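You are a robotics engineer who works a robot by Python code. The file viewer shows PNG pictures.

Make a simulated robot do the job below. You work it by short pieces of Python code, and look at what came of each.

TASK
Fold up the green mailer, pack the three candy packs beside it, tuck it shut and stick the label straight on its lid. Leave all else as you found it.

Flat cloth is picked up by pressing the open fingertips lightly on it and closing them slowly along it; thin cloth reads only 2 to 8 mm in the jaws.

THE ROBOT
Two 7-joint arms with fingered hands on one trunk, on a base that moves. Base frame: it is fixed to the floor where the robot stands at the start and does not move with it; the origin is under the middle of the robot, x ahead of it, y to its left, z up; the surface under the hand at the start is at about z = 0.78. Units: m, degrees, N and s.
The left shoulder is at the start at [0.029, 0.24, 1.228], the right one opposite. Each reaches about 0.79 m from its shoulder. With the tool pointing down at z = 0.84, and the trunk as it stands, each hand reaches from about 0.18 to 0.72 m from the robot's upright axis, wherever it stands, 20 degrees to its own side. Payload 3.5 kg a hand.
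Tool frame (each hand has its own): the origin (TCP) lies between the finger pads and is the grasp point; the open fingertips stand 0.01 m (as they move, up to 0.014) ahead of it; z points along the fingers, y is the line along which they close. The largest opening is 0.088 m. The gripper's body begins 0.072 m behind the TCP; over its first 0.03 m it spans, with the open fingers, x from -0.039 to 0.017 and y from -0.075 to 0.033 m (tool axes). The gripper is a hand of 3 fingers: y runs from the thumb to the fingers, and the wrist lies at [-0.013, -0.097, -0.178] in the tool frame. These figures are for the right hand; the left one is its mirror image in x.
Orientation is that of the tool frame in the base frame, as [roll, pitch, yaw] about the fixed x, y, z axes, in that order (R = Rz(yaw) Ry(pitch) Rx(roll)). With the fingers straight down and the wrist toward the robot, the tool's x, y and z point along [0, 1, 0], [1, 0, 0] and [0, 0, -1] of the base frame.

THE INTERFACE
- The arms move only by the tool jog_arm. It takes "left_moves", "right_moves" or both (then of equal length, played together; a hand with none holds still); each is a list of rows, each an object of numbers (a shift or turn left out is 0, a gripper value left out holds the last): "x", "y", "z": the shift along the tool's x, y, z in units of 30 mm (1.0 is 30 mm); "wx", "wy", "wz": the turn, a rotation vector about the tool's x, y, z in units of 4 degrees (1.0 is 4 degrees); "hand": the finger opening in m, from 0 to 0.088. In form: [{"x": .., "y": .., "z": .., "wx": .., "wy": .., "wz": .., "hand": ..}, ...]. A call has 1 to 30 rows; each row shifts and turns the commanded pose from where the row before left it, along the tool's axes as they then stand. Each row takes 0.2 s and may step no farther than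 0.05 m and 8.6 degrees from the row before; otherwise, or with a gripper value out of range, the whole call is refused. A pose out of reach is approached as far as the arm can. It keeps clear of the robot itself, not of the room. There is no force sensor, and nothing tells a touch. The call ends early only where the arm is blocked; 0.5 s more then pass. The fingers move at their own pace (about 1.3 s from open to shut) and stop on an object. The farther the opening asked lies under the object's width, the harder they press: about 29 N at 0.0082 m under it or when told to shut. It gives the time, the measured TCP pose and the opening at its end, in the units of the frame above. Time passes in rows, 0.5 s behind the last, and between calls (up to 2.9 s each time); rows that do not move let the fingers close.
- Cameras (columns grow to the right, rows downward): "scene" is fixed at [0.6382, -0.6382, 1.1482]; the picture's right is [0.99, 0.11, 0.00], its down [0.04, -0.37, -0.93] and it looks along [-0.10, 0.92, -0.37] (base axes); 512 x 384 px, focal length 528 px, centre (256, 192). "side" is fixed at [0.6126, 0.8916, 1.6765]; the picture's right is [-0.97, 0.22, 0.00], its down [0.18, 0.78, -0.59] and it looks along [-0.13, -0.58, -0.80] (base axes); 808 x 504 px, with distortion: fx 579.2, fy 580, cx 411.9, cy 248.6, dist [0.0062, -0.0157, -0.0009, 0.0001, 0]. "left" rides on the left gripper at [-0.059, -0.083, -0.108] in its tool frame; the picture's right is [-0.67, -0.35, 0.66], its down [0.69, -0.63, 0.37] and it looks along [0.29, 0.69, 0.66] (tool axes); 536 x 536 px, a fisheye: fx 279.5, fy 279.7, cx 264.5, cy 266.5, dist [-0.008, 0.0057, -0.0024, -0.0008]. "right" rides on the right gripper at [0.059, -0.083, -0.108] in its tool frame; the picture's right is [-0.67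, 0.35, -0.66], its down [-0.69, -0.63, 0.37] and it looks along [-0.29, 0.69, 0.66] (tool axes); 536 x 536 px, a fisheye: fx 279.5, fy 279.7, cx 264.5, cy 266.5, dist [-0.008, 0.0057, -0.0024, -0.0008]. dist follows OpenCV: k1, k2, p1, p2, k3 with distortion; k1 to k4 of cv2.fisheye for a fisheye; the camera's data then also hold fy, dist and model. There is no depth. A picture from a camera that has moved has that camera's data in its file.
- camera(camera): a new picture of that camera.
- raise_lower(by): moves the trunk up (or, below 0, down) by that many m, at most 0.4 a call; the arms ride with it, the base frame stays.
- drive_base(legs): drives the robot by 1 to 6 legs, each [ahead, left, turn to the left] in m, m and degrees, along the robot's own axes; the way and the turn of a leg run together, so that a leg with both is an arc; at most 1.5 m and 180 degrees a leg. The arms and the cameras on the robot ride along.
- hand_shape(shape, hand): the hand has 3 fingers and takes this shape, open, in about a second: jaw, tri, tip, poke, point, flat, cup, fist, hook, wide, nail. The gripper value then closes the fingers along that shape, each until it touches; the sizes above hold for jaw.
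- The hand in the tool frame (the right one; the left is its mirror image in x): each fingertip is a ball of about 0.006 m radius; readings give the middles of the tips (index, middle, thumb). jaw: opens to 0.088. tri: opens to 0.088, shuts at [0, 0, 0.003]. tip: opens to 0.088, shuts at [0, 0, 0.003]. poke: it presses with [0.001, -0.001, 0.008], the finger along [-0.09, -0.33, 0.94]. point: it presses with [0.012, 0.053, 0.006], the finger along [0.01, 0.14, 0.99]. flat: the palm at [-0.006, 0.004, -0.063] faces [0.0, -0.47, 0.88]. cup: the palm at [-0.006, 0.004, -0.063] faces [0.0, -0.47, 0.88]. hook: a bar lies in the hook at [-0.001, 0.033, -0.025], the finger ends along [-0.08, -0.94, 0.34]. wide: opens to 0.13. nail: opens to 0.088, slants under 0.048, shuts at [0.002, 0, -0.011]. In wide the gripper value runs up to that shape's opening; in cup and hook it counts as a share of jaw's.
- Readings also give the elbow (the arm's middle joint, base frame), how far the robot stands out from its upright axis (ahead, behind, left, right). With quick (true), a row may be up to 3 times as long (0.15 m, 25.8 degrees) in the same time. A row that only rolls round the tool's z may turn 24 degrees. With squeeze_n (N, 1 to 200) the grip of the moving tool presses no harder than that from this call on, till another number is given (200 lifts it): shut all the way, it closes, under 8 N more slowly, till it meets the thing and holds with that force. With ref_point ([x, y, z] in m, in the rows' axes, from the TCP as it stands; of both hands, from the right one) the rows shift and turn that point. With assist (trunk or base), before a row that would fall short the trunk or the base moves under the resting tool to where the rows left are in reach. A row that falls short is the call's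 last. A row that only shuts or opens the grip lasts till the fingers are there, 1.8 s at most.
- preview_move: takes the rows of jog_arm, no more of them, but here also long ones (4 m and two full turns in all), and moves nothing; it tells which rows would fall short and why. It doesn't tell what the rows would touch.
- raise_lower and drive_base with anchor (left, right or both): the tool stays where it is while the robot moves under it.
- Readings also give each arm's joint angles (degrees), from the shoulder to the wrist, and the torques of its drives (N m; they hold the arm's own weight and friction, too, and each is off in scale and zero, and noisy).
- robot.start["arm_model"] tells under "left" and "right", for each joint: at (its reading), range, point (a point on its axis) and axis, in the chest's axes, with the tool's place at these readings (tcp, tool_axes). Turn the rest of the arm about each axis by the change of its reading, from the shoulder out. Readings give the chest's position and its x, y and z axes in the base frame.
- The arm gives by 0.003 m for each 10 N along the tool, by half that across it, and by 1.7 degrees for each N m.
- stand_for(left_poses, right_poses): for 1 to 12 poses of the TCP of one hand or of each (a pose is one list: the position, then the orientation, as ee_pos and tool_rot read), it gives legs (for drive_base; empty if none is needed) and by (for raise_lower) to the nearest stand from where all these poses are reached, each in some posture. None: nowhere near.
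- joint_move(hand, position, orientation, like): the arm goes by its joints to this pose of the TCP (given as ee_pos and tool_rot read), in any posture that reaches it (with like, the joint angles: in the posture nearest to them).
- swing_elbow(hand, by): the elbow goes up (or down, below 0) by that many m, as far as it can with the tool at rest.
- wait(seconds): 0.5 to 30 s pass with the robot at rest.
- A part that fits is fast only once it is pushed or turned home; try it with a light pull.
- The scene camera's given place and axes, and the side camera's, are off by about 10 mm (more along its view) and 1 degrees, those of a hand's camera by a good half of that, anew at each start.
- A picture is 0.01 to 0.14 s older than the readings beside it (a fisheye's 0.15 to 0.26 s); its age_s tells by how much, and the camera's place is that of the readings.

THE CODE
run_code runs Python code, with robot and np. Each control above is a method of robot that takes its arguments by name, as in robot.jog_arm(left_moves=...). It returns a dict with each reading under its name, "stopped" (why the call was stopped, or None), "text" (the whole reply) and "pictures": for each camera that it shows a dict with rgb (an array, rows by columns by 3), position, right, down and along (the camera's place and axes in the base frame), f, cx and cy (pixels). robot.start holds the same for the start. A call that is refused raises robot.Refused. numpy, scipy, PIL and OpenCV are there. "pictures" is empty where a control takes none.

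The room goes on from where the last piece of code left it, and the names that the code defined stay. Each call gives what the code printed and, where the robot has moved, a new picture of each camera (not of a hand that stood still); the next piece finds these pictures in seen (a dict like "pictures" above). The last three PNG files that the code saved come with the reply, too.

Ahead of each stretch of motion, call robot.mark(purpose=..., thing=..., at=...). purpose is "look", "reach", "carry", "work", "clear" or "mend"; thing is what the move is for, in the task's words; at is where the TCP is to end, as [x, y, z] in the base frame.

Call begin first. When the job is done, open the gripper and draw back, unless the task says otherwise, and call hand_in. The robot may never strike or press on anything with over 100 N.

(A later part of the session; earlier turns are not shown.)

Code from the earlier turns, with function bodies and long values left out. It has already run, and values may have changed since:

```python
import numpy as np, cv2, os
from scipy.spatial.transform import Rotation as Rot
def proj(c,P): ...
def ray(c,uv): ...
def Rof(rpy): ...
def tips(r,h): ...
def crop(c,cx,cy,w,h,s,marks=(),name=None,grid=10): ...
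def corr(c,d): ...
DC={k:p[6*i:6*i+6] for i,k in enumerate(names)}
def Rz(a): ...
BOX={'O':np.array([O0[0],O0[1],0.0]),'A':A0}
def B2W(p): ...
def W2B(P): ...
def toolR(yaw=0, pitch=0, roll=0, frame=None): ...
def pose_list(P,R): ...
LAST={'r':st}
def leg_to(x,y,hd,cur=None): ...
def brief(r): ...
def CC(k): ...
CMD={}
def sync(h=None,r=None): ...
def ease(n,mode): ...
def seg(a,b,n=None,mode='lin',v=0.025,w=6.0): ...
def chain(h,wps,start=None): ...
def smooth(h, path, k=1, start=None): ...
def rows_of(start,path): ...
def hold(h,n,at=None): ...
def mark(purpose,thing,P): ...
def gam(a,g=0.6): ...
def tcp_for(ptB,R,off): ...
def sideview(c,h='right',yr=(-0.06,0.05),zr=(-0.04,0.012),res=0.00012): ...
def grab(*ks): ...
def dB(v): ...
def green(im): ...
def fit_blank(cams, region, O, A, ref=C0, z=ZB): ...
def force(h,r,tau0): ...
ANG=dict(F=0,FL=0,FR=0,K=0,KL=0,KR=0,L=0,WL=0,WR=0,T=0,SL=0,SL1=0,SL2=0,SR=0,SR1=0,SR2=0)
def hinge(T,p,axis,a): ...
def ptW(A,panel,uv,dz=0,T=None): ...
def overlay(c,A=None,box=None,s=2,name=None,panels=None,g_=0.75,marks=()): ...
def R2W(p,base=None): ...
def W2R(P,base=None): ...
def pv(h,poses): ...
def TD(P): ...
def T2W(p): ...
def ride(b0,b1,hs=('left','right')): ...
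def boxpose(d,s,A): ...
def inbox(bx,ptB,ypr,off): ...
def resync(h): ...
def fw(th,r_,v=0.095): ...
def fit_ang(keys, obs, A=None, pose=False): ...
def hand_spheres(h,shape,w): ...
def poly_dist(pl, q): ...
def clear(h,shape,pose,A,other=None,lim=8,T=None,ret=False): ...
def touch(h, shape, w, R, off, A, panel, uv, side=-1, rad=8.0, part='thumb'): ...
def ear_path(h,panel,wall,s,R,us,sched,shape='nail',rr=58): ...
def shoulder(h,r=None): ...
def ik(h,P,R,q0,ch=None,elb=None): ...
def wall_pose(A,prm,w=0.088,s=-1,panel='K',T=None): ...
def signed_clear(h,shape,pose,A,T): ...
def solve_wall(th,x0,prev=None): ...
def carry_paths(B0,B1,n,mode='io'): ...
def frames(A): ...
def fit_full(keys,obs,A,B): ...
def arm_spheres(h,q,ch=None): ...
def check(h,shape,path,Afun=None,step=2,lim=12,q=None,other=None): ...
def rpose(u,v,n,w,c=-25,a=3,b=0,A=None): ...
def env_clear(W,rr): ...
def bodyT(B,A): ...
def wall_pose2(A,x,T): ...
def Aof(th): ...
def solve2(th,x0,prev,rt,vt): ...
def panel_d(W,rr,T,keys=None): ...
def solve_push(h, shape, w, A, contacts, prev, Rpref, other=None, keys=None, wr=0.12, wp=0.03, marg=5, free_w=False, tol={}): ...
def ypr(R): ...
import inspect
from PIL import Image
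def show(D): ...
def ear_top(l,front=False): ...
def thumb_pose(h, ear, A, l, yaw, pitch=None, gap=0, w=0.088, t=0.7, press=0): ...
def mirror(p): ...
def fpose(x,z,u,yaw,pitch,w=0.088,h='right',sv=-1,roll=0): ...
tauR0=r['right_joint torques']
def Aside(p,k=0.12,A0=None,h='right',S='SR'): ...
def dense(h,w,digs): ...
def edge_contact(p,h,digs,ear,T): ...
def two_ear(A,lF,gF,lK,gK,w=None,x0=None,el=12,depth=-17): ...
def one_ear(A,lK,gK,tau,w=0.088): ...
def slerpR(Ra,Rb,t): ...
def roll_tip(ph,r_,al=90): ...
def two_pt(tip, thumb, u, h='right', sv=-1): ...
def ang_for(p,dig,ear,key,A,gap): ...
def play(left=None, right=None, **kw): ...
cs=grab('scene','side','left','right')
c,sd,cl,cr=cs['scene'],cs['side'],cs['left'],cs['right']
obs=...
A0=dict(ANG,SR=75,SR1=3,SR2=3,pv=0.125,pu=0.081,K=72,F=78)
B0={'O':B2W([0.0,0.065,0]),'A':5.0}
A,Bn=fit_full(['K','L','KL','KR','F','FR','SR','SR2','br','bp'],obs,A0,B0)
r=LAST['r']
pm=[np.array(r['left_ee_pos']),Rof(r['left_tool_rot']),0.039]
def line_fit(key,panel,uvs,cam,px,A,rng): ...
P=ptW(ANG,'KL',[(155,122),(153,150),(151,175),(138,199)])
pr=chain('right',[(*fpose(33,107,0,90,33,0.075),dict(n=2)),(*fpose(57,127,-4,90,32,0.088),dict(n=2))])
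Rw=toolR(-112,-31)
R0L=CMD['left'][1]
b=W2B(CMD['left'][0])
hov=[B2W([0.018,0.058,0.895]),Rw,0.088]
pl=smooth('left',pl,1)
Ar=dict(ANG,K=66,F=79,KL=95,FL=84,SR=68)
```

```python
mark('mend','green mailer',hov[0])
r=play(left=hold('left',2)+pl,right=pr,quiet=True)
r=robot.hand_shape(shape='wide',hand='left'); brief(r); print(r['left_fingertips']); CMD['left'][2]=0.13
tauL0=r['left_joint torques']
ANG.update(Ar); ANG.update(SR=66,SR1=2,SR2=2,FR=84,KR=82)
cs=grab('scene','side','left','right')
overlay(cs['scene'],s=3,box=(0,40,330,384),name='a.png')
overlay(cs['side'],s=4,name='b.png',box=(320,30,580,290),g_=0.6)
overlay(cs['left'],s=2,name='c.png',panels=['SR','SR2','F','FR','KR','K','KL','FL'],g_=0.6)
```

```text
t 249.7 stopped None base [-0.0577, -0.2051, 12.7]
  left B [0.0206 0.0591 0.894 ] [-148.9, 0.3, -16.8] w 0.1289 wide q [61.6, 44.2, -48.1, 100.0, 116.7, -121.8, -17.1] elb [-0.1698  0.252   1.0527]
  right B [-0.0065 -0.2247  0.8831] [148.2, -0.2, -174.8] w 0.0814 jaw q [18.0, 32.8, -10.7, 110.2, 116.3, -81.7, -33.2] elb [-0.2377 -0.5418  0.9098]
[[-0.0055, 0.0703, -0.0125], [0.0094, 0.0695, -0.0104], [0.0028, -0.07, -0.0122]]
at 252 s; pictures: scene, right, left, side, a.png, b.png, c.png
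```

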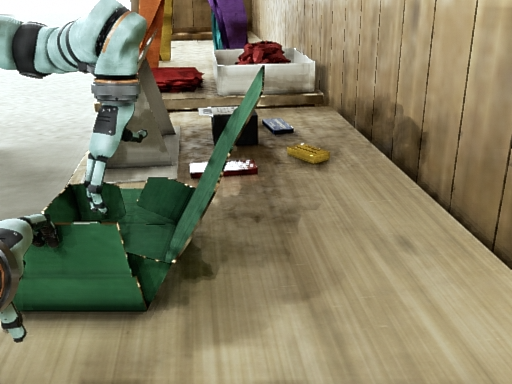

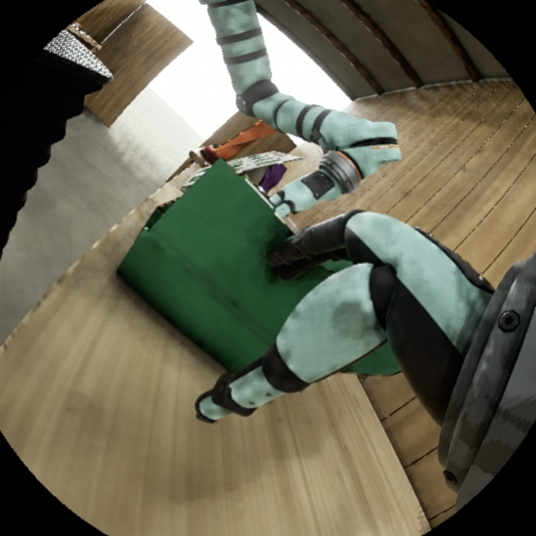

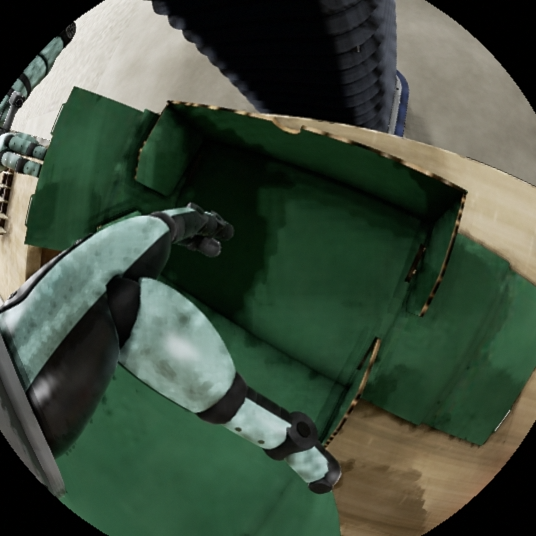

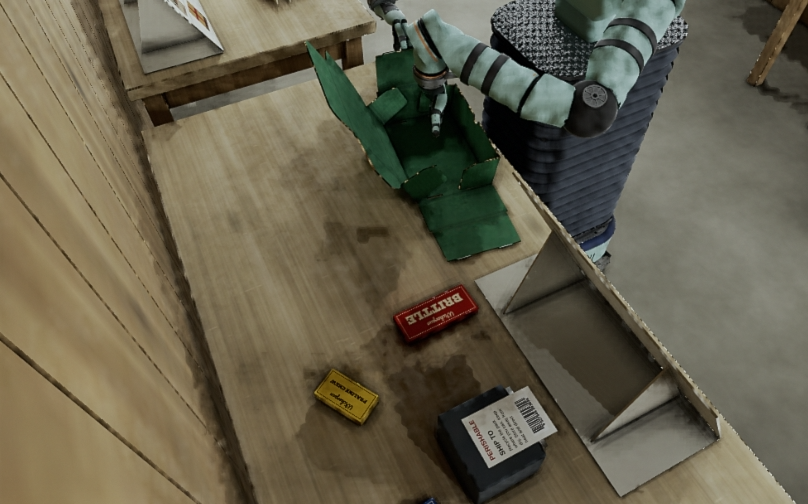

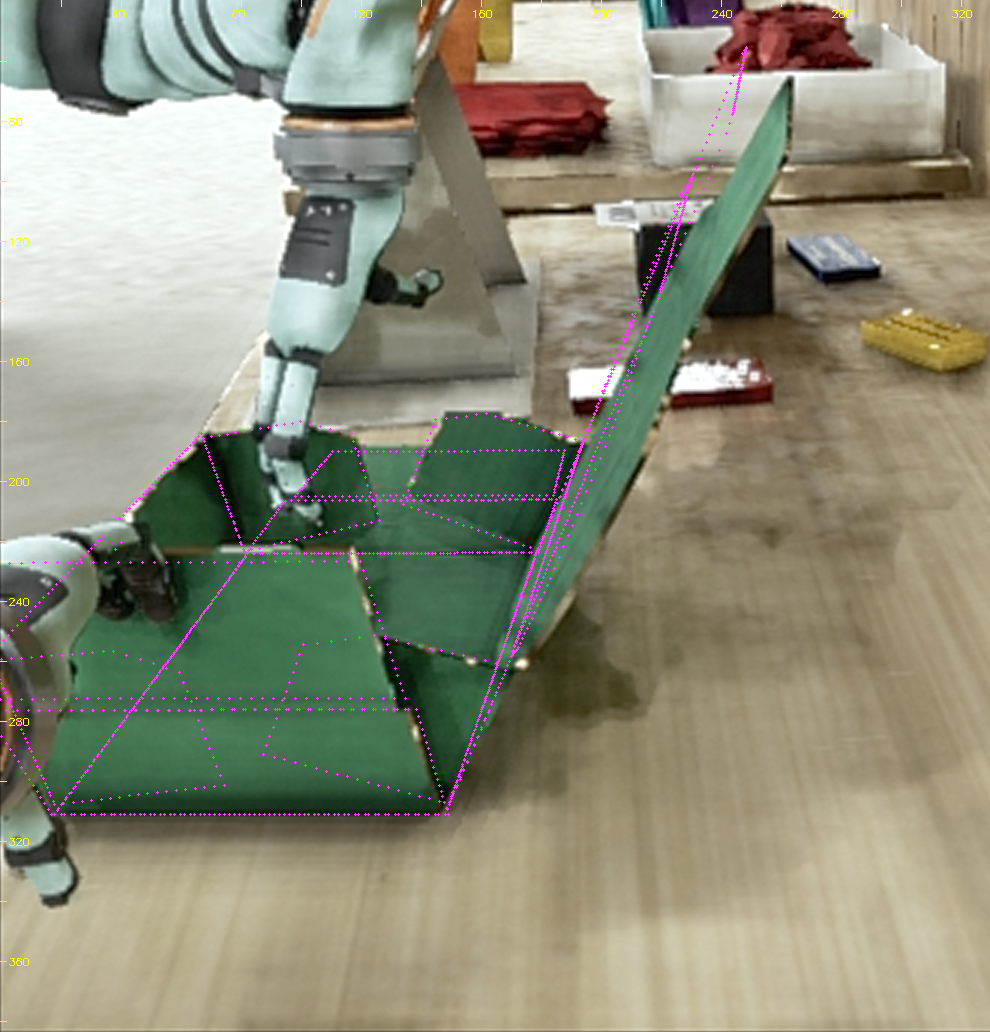

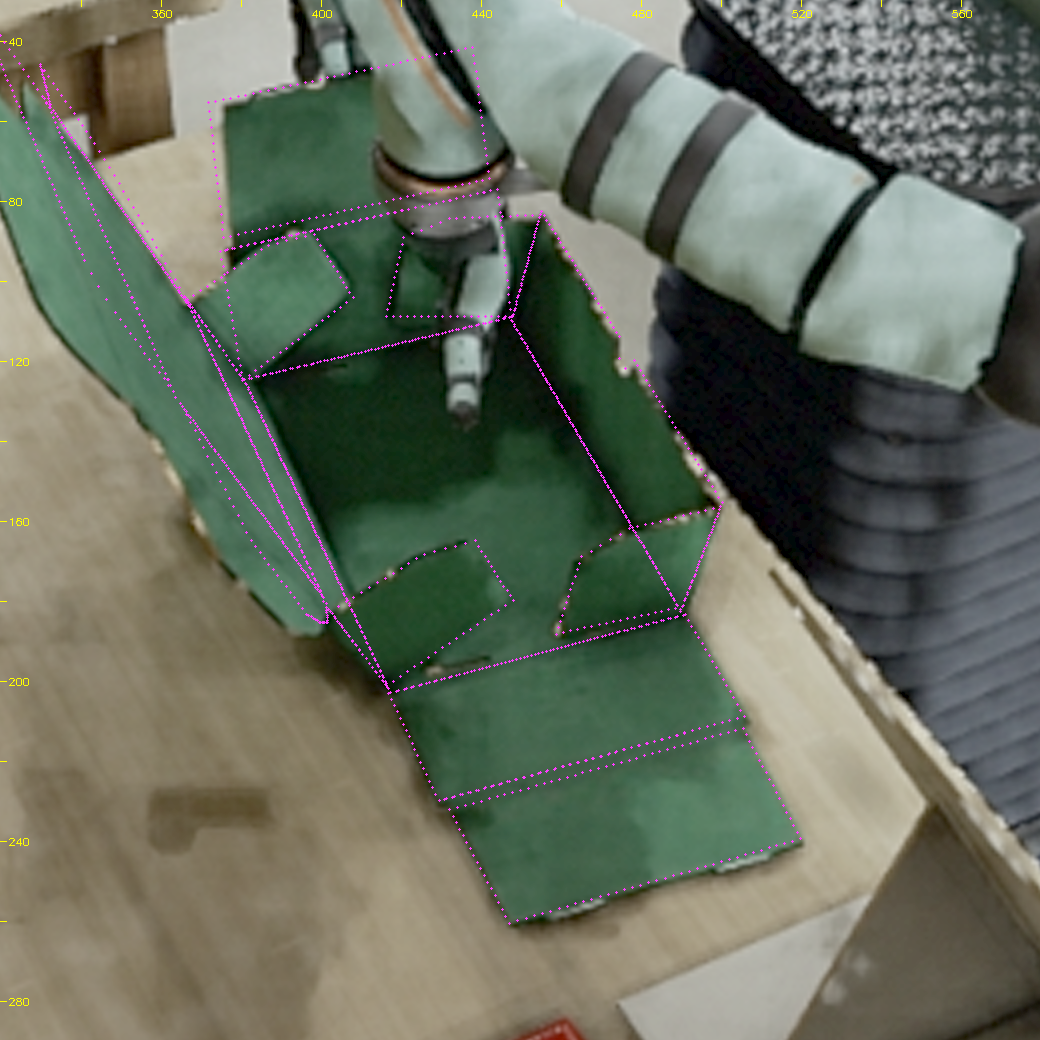

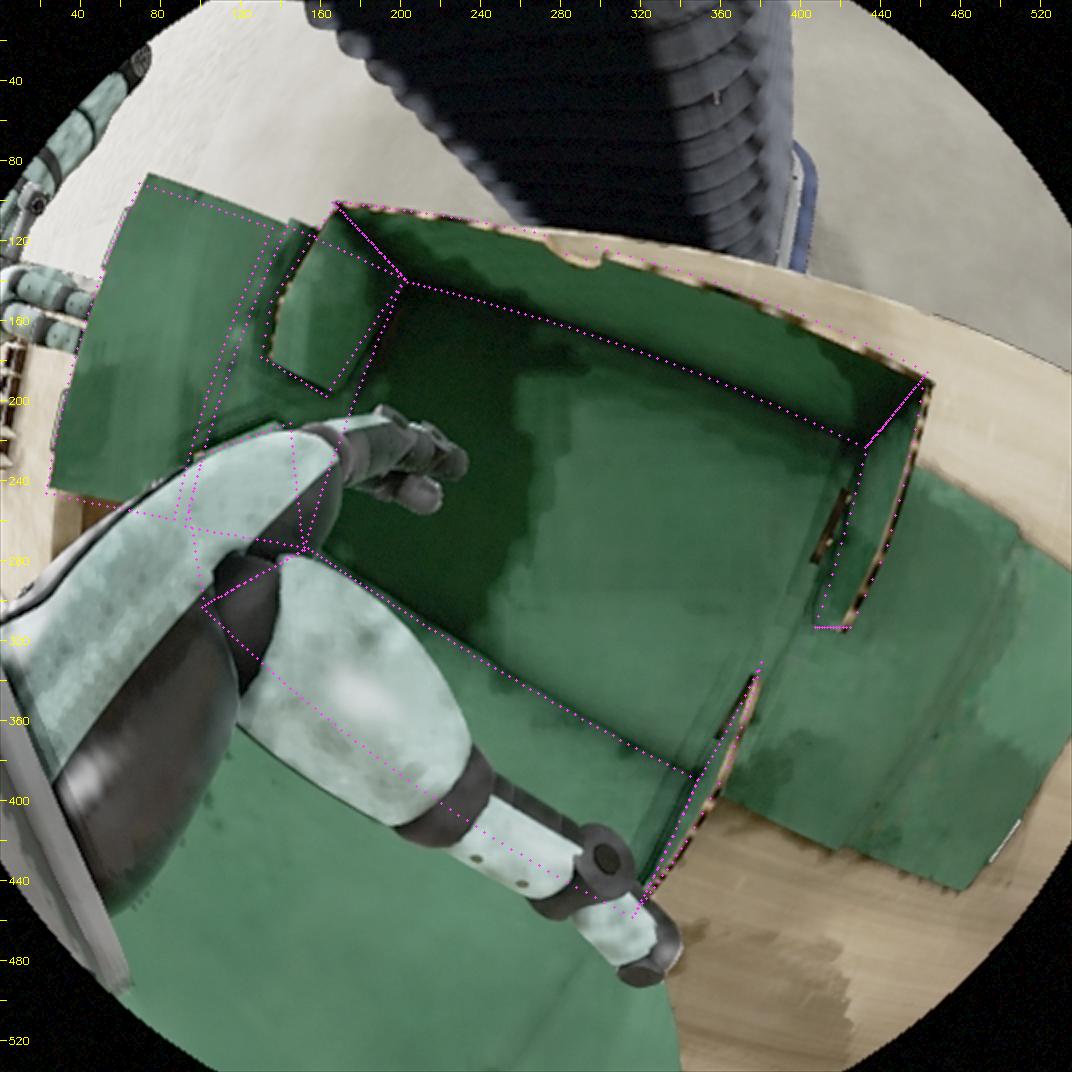

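```python
c,sd,cl,cr=cs['scene'],cs['side'],cs['left'],cs['right']
r=LAST['r']; Pm,Rm=np.array(r['left_ee_pos']),Rof(r['left_tool_rot'])
def px2tool(cam,px,x):
    d=ray(cam,*px) if len(inspect.signature(ray).parameters)==3 else ray(cam,px)
    o=(np.array(cam['position'])-Pm)@Rm; d=np.array(d)@Rm; t=(x/1000-o[0])/d[0]; return np.round((o+t*d)*1000,1)
for px,x in (((303,430),-5),((322,474),1),((226,396),-4),((190,355),-8),((222,229),-5.5),((193,212),-8),((163,228),-10)): print(px,px2tool(cl,px,x))
print(proj(cl,tips(r,'left')))
obs=[(c,'K',(157,-122),(171,261)),(c,'T',(385,92),(263,66)),(c,'KL',(138,199),(148,177)),(cl,'KL',(138,199),(377,338)),(cl,'F',(-155.5,122),(466,191)),(cl,'F',(-155.5,-122),(167,102)),(cl,'FL',(-137,199),(422,315)),(cl,'FR',(-137,-199),(136,179)),(cl,'FR',(-84,-199),(168,196)),(cl,'SR2',(-75,-279),(74,86)),(cl,'SR2',(76,-279),(24,243)),(c,'SR2',(76,-279),(117,223)),(sd,'KR',(138,-199),(397,88)),(sd,'K',(157,122),(400,182))]
A=fit_ang(['K','L','KL','KR','F','FL','FR','SR'],obs); ANG.update(A)
```

```text
(303, 430) [ -5.  -53.5 -19.5]
(322, 474) [  1.  -70.8 -11.4]
(226, 396) [ -4.  -39.8 -48.1]
(190, 355) [ -8.  -30.3 -60.9]
(222, 229) [ -5.5  73.7 -13.4]
(193, 212) [ -8.   66.7 -39.9]
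(163, 228) [-10.   27.2 -64.5]
[[224.3702 232.5414]
 [212.5888 251.2755]
 [316.162  474.4513]]
{'K': np.float64(77.7), 'L': np.float64(-21.7), 'KL': np.float64(96.7), 'KR': np.float64(62.9), 'F': np.float64(80.1), 'FL': np.float64(84.6), 'FR': np.float64(88.4), 'SR': np.float64(67.1)} [-14.4  -4.5   0.2  -0.3 -12.7   9.5  -3.6  15.2  -3.3  -3.2  -1.9  -0.1   0.2  -0.4  -2.    2.5  -1.2   4.   -4.5   4.9  -1.5   4.2   3.3   1.7
   1.3  -2.5   8.9  -3.8]
at 252 s; pictures: none, as the robot has not moved
```

```python
ANG.update(K=63,L=0,KR=82,KL=95)
obs=[o for i,o in enumerate(obs) if i!=3]+[(cl,'KL',(84,199),(377,338)),(sd,'KL',(138,199),(436,164))]
A=fit_ang(['K','L','KL','KR','F','FL','FR','SR'],obs); ANG.update(A)
_hs0=hand_spheres
def hand_spheres(h,shape,w):
    if w<=0.088: return _hs0(h,'jaw' if shape=='wide' else shape,w)
    n,Cn,rr=_hs0(h,'jaw',0.088); Cn=Cn.copy(); f=(w-0.088)/0.042; sx=-1 if h=='left' else 1
    W_={'thumb':[(-2,-70,-12),(-1,-56,-21),(1,-40,-46),(4,-25,-65)],'index':[(5.5,70,-12),(6,66,-24),(8,57,-44),(10,28,-66)],'middle':[(-9,69.5,-10.5),(-10,67,-22),(-11,58,-42),(-12,26,-63)]}
    for d,c_ in W_.items():
        c_=np.array(c_,float)*[sx,1,1]/1000
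        for i in range(3):
            idx=np.where(n==d+str(i))[0]; Cn[idx]=Cn[idx]*(1-f)+np.linspace(c_[i],c_[i+1],len(idx))*f
    return n,Cn,rr
q=LAST['r']['left_joint angles']
for K_ in (63,70,78,87):
    A=dict(ANG,K=K_)
    p=thumb_pose('left','KL',A,46,-112,None,w=0.13,t=1.0)
    q,e1,e2=ik('left',p[0],p[1],q); n,Cn,rr=hand_spheres('left','wide',0.13)
    print(K_,np.round(W2B(p[0]),4),ypr(p[1]),np.round(W2B(p[0]+p[1]@Cn[np.argmax(n=='middle0')]),4),np.round(q),clear('left','wide',p,A,lim=25))
```

```text
{'K': np.float64(62.2), 'L': np.float64(-0.9), 'KL': np.float64(95.4), 'KR': np.float64(84.9), 'F': np.float64(80.1), 'FL': np.float64(84.6), 'FR': np.float64(88.4), 'SR': np.float64(67.1)} [ 2.4  0.7  1.6 -2.8  0.1  0.7 -3.3 -3.2 -1.9 -0.1  0.2 -0.4 -2.   2.5 -1.2  4.  -4.5  4.9 -1.5  4.2  3.3  1.7 -0.7  0.5 -0.6  1.2  1.3 -2.9 -0.4
  0.2]
63 [0.0622 0.0877 0.8216] [-112, -36, 0] [0.0472 0.0266 0.789 ] [  58.   37.  -49.   84.   99. -114.  -33.] B:middle0=-0 KL:thumb0=-0 table:middle0=3
70 [0.051  0.087  0.8208] [-112, -35, 0] [0.0359 0.0255 0.789 ] [  56.   39.  -49.   87.  100. -114.  -32.] B:middle0=0 KL:thumb0=0 table:middle0=3
78 [0.0383 0.0856 0.8187] [-112, -34, 0] [0.0228 0.0231 0.789 ] [  55.   40.  -48.   90.  101. -114.  -31.] B:middle0=0 KL:thumb0=0 table:middle0=3
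87 [0.0243 0.0832 0.8152] [-112, -30, 0] [0.0082 0.0193 0.789 ] [  52.   41.  -47.   93.  103. -112.  -32.] B:middle0=-0 L:wrist=15 T:wrist=15 KL:thumb0=0 table:middle0=3
at 252 s; pictures: none, as the robot has not moved
```

```python
YL=-113
sw=[(62,12,-28),(62,4,-28),(65,0,-28),(70,0,-28.5),(75,0,-29),(80,0,-29),(84,0,-29)]
SW=[thumb_pose('left','KL',dict(ANG,K=k),47,YL,pt,gap=g,w=0.13,t=0.8) for k,g,pt in sw]
landL=thumb_pose('left','KL',dict(ANG,K=87),47,YL,None,w=0.13,t=0.8)
prsL=thumb_pose('left','KL',dict(ANG,K=87),47,YL,None,w=0.13,t=0.8,press=3); prsL[0]=prsL[0]+[0,0,-0.002]
pl=chain('left',[(B2W(W2B(SW[0][0])+[-0.003,-0.003,0.014]),SW[0][1],0.13,dict(n=3))])
Ks=[62]*len(pl)+[k for k,_,_ in sw]+[87,87]
check('left','wide',pl+SW+[landL,prsL],lambda i:dict(ANG,K=Ks[i]),step=1,lim=15,other=('right','jaw',CMD['right']))
print(ypr(landL[1]),ypr(prsL[1]),W2B(landL[0]),W2B(prsL[0]))
```

```text
0 [60, 42, -47, 95, 114, -121, -22]   
1 [59, 40, -45, 90, 112, -119, -28]   
2 [59, 38, -44, 84, 110, -118, -34]   
3 [57, 37, -44, 82, 107, -117, -36]  KL:thumb0=12 
4 [56, 37, -44, 83, 106, -116, -37]  KL:thumb0=4 
5 [55, 37, -44, 84, 106, -116, -36]  B:middle0=15 KL:thumb0=-0 
6 [54, 38, -44, 87, 105, -116, -35]  B:middle0=13 KL:thumb0=0 
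7 [53, 39, -44, 89, 105, -116, -34]  B:middle0=10 KL:thumb0=0 table:middle0=13 
8 [52, 40, -44, 91, 105, -115, -33]  B:middle0=7 KL:thumb0=0 table:middle0=10 
9 [51, 40, -45, 92, 104, -115, -32]  B:middle0=5 KL:thumb0=0 table:middle0=8 
10 [51, 40, -45, 94, 103, -115, -31]  B:middle0=-0 KL:thumb0=0 table:middle0=3 
11 [51, 40, -46, 94, 101, -115, -31]  B:middle0=-5 KL:thumb0=-2 table:middle0=-2 
11 [51, 40, -46, 94, 101, -115, -31]  B:middle0=-5 KL:thumb0=-2 table:middle0=-2 
[-113, -30, 0] [-113, -32, 0] [0.0212 0.0804 0.8152] [0.0217 0.0816 0.812 ]
at 252 s; pictures: none, as the robot has not moved
```

```python
mark('reach','back wall of the green mailer',SW[0][0])
r=play(left=pl+SW[:1],quiet=True); tauL0=r['left_joint torques']
mark('work','back wall of the green mailer',prsL[0])
r=play(left=SW[1:]+[landL,prsL,prsL])
print(force('left',r,tauL0))
ANG.update(K=87)
cs=grab('scene','side','left','right')
overlay(cs['scene'],s=3,box=(0,20,330,364),name='a.png')
overlay(cs['side'],s=4,name='b.png',box=(320,30,580,290),g_=0.6)
overlay(cs['left'],s=2,name='c.png',panels=['SR','SR2','F','FR','KR','K','KL','FL'],g_=0.6)
```

```text
t 256.2 stopped None base [-0.0577, -0.2051, 12.7]
  left B [0.0233 0.0789 0.8158] [-148.7, 0.2, -17.5] w 0.13 wide q [51.1, 39.9, -45.1, 93.4, 102.5, -116.0, -30.6] elb [-0.1968  0.2427  1.005 ]
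  right B [-0.0068 -0.2251  0.8831] [148.1, -0.2, -174.7] w 0.0814 jaw q [18.1, 32.8, -10.8, 110.0, 116.3, -81.8, -33.3] elb [-0.2377 -0.5418  0.9098]
  err left [ 1.6 -2.7  3.8] [-0.8 -0.3 -0.1] tipsB [[-0.0076, 0.0197, 0.79], [0.0074, 0.0145, 0.79], [0.0441, 0.1283, 0.8634]]
[ 0.217  -2.7197 11.8798]
at 258 s; pictures: scene, left, side, a.png, b.png, c.png
```

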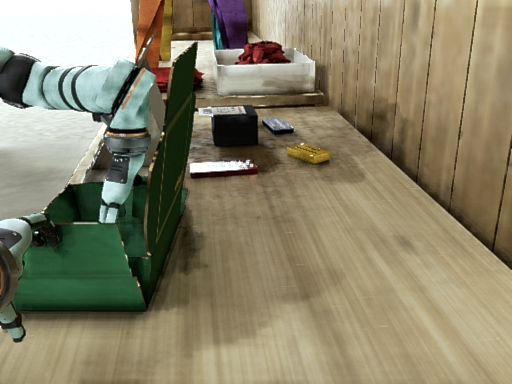

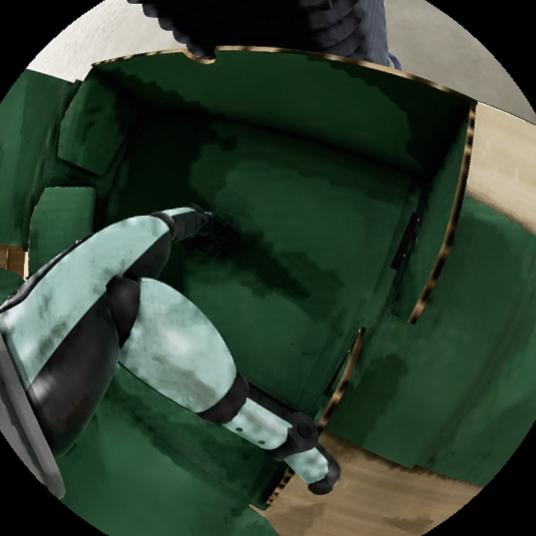

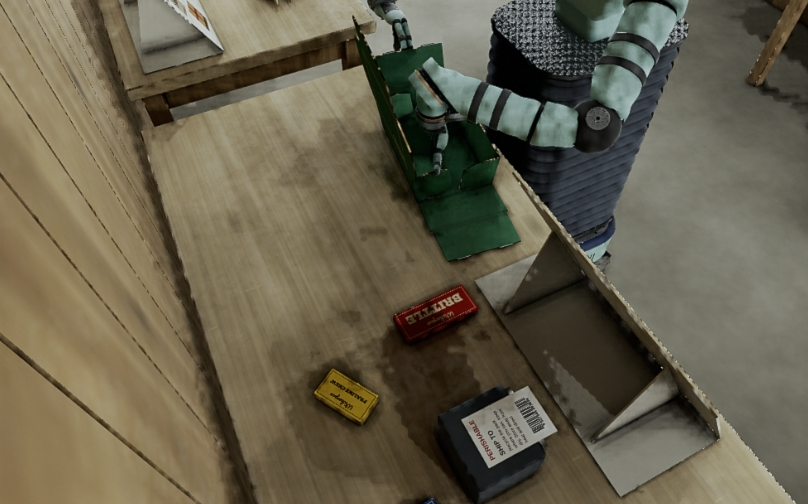

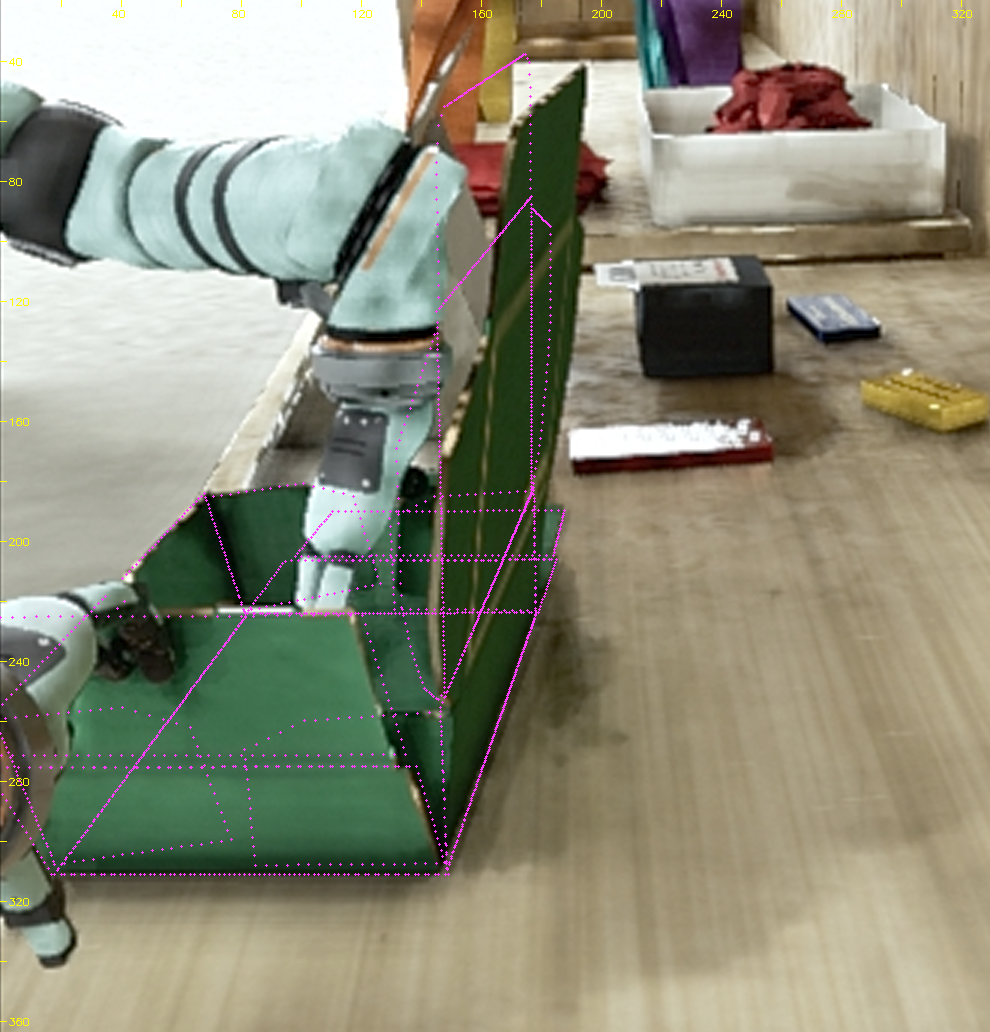

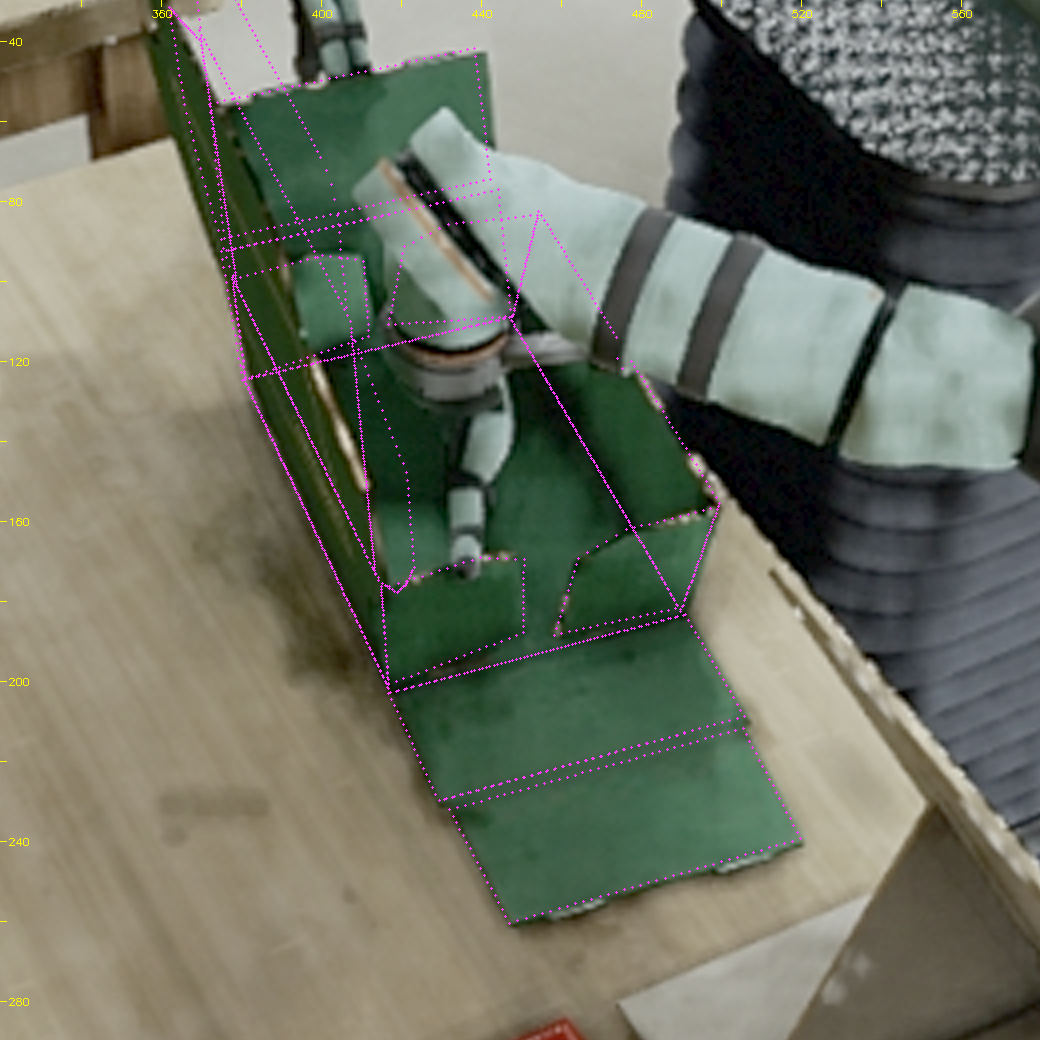

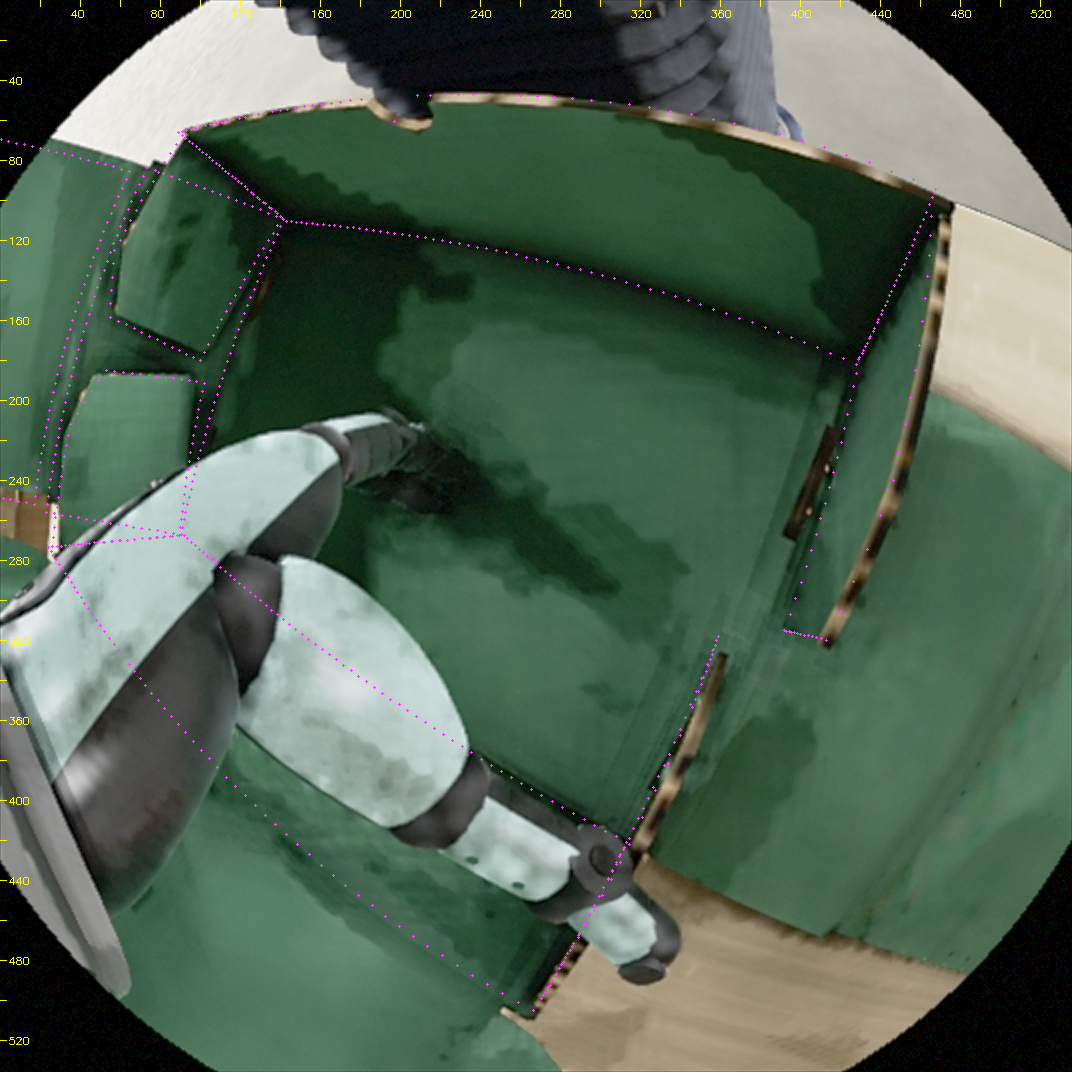

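```python
def rot_about(p,c_,Rw_): return [c_+Rw_@(p[0]-c_),Rw_@p[1],p[2]]
ft=tips(r,'left')[:2].mean(0)
Rn=toolR(YL+2,ypr(CMD['left'][1])[1]-1.9+( -32.0-ypr(CMD['left'][1])[1] if False else 0))
dR=Rz(2)@Rot.from_rotvec(CMD['left'][1][:,0]*np.radians(1.9)).as_matrix()
for s_ in (1,-1):
    dR=Rz(2)@Rot.from_rotvec(s_*CMD['left'][1][:,0]*np.radians(1.9)).as_matrix()
    th=tips(r,'left')[2]; d=ft+dR@(th-ft)-th
    if d[2]<0: break
print(np.round(d@Rz(BOX['A'])*1000,1))
holdL2=rot_about(CMD['left'],ft,dR); holdL2[0]=holdL2[0]+[0,0,-0.001]
RO=[];RA=[]; A_=dict(ANG,K=88,F=80)
for (x_,z_),al in (((42,131),74),((27,134),80),((13,136.5),85),((0,137.5),88)):
    RO.append(fpose(x_,z_,-4,90,32)); RA.append(dict(A_,SR=al,SR1=6,SR2=6,FR=90,KR=90))
for ph,r_,pt,w in ((22,57,33,0.088),(34,54.5,34,0.088),(46,52,35,0.088),(58,50,35,0.08),(70,48,35,0.073),(81,47,34,0.066)):
    t=roll_tip(ph,r_); RO.append(fpose(t[0],t[1],-4,90,pt,w)); RA.append(dict(A_,SR=90,SR1=ph/2,SR2=ph/2,FR=90,KR=90))
for ph,r_,zt in ((92,46,46),(104,45.5,44),(116,45,42),(128,45,39),(140,45,36),(151,45.5,33),(161,46,31)):
    t=roll_tip(ph,r_); RO.append(two_pt(t,(8.3,zt),-4)); RA.append(dict(A_,SR=90,SR1=ph/2,SR2=ph/2,FR=90,KR=90))
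print([clear('right','jaw',p,a,('left','wide',holdL2),ret=True)['other'] for p,a in list(zip(RO,RA))[8:13]])
mark('work','right side wall of the green mailer',RO[9][0])
r=play(left=chain('left',[(*holdL2,dict(n=2))]),right=RO[:10])
print(force('right',r,tauR0),force('left',r,tauL0))
ANG.update({k:RA[9][k] for k in ('SR','SR1','SR2','FR','KR','K')}); ANG['L']=-2.5
cs=grab('scene','side','left','right')
overlay(cs['scene'],s=3,box=(0,20,330,364),name='a.png')
overlay(cs['right'],s=2,name='b.png',panels=['SR','SR2','F','K'])
overlay(cs['left'],s=4,box=(0,30,250,300),name='c.png',panels=['SR','SR2','F','FR','KR','K'],g_=0.5)
```

```text
[-3.1  3.7 -4. ]
[('middle0/palm', np.float64(95.32414509014932)), ('middle0/palm', np.float64(90.90538890606138)), ('middle0/middle2', np.float64(85.97864293639981)), ('middle0/middle1', np.float64(81.88154623380568)), ('middle0/middle1', np.float64(79.9267949134427))]
t 261.7 stopped None base [-0.0577, -0.2052, 12.7]
  left B [0.0214 0.0797 0.8149] [-151.0, -0.3, -15.3] w 0.1288 wide q [50.0, 40.6, -43.6, 93.5, 103.1, -114.4, -30.5] elb [-0.1988  0.2485  1.0014]
  right B [-0.008  -0.1132  0.8554] [146.2, -0.2, -174.7] w 0.0309 jaw q [23.3, 17.4, -20.1, 102.5, 99.3, -75.0, -34.3] elb [-0.221  -0.4538  0.8807]
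  err left [ 1.7 -3.2  6.1] [-1.2  0.1 -0.5] tipsB [[-0.0074, 0.0183, 0.7917], [0.0055, 0.0145, 0.79], [0.0399, 0.1316, 0.8616]]
  err right [-2.  -4.6 -0.9] [0.2 0.2 0.1] tipsB [[-0.0127, -0.0942, 0.8645], [0.001, -0.0922, 0.8666], [-0.0093, -0.1268, 0.8438]]
[ -3.92   -17.9535   2.8929] [ 1.0889  0.3125 18.4047]
at 262 s; pictures: scene, right, side, a.png, b.png, c.png
```

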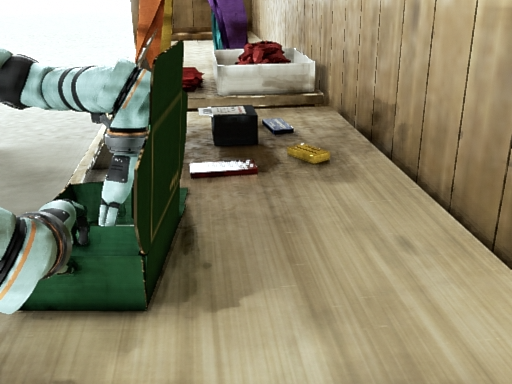

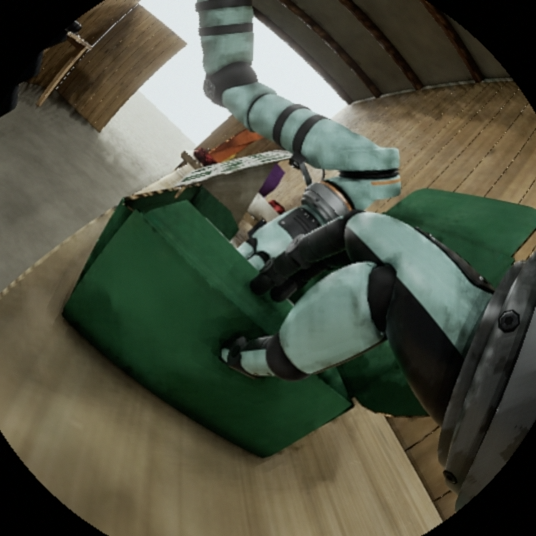

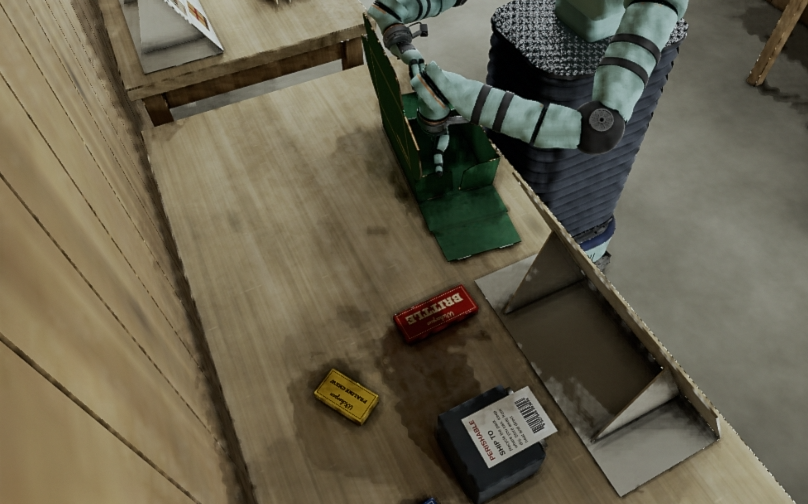

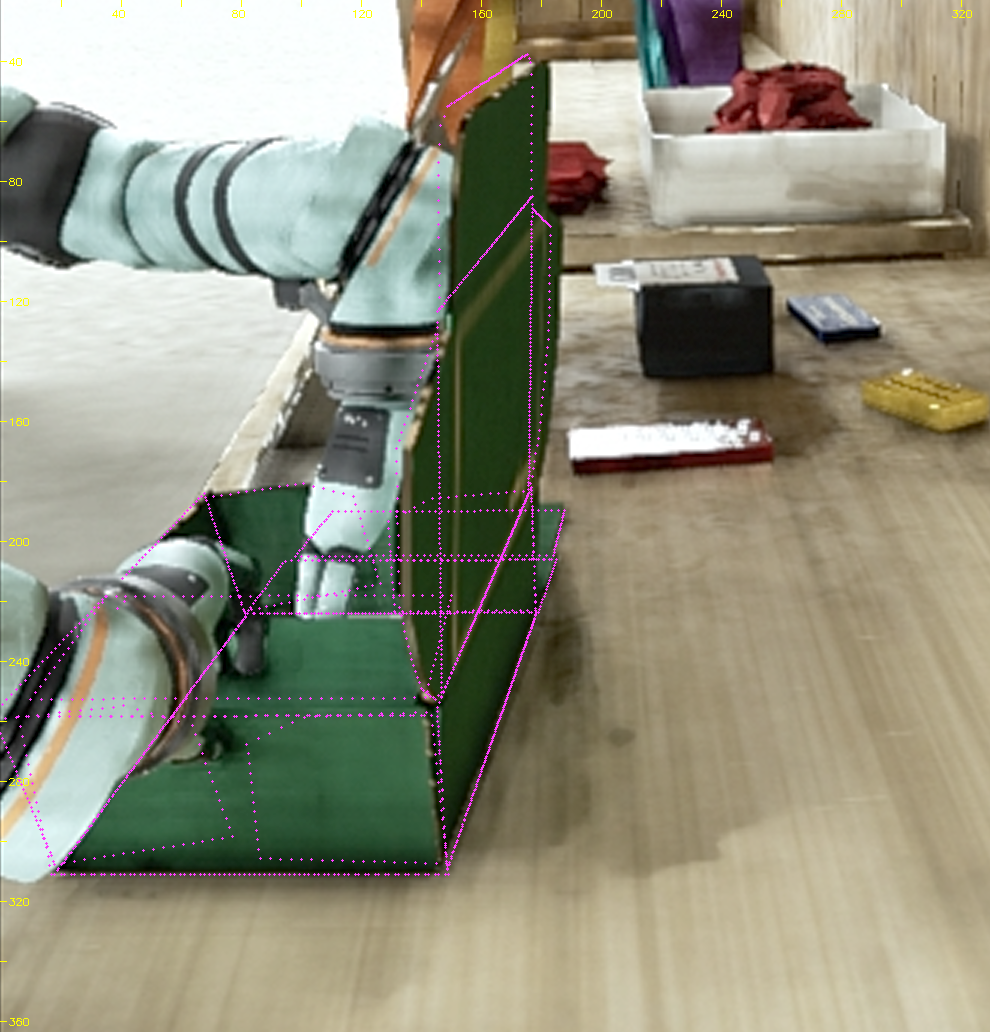

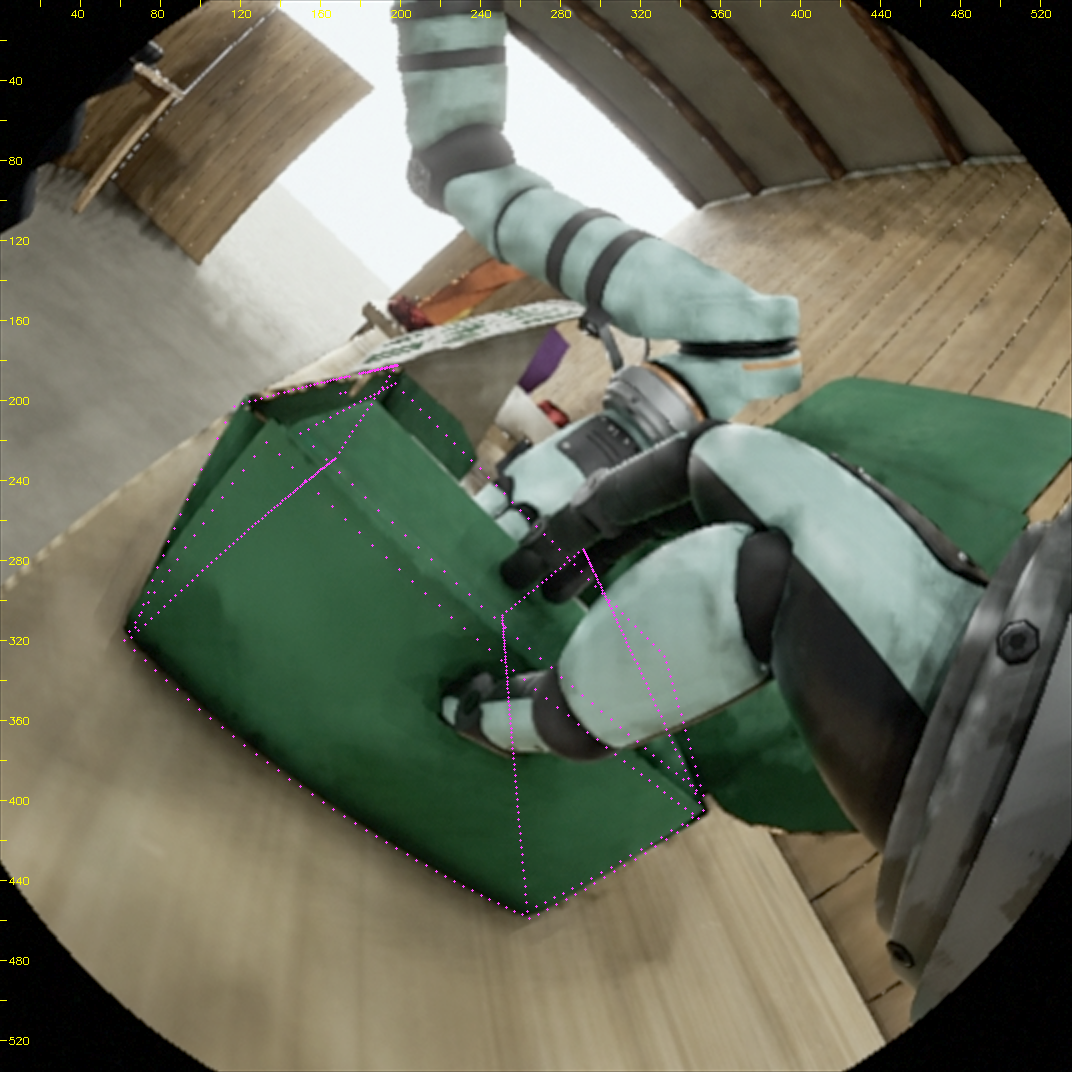

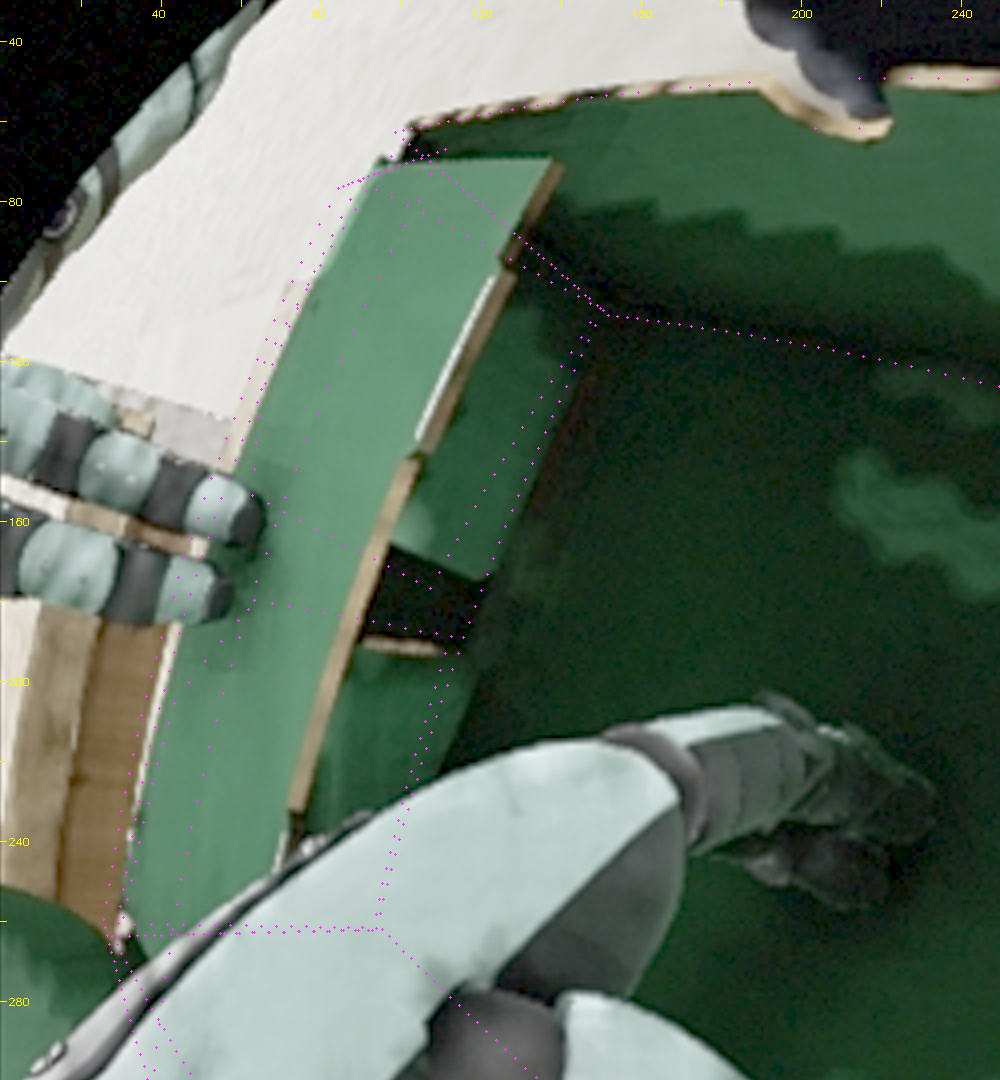

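```python
r=robot.wait(seconds=0.5); brief(r); print(np.round(W2B(tips(r,'right')),4), CMD['right'][2], force('right',r,tauR0))
cs=grab('left','right'); cs['scene']=CC('scene') if False else corr(r['pictures']['scene'],DC['scene']) if 'scene' in r['pictures'] else grab('scene')['scene']
overlay(cs['right'],s=2,name='b.png',panels=['SR','SR2','F','K'])
overlay(cs['left'],s=4,box=(0,30,250,300),name='c.png',panels=['SR','SR2','F','FR','KR','K'],g_=0.5)
```

```text
t 262.3 stopped None base [-0.0576, -0.2051, 12.7]
  left B [0.0206 0.0811 0.8135] [-150.9, -0.4, -15.3] w 0.1298 wide q [50.1, 40.6, -43.7, 93.4, 103.1, -114.5, -30.5] elb [-0.1988  0.2485  1.0014]
  right B [-0.0078 -0.1109  0.8569] [146.2, -0.2, -174.8] w 0.0301 jaw q [23.4, 17.3, -20.2, 102.5, 99.4, -75.0, -34.2] elb [-0.2232 -0.4567  0.8819]
[[-0.0126 -0.0933  0.8653]
 [ 0.0015 -0.0905  0.8666]
 [-0.0074 -0.1273  0.8436]] 0.066 [ -3.703  -14.9187   6.1075]
at 262 s; pictures: scene, side, b.png, c.png
```

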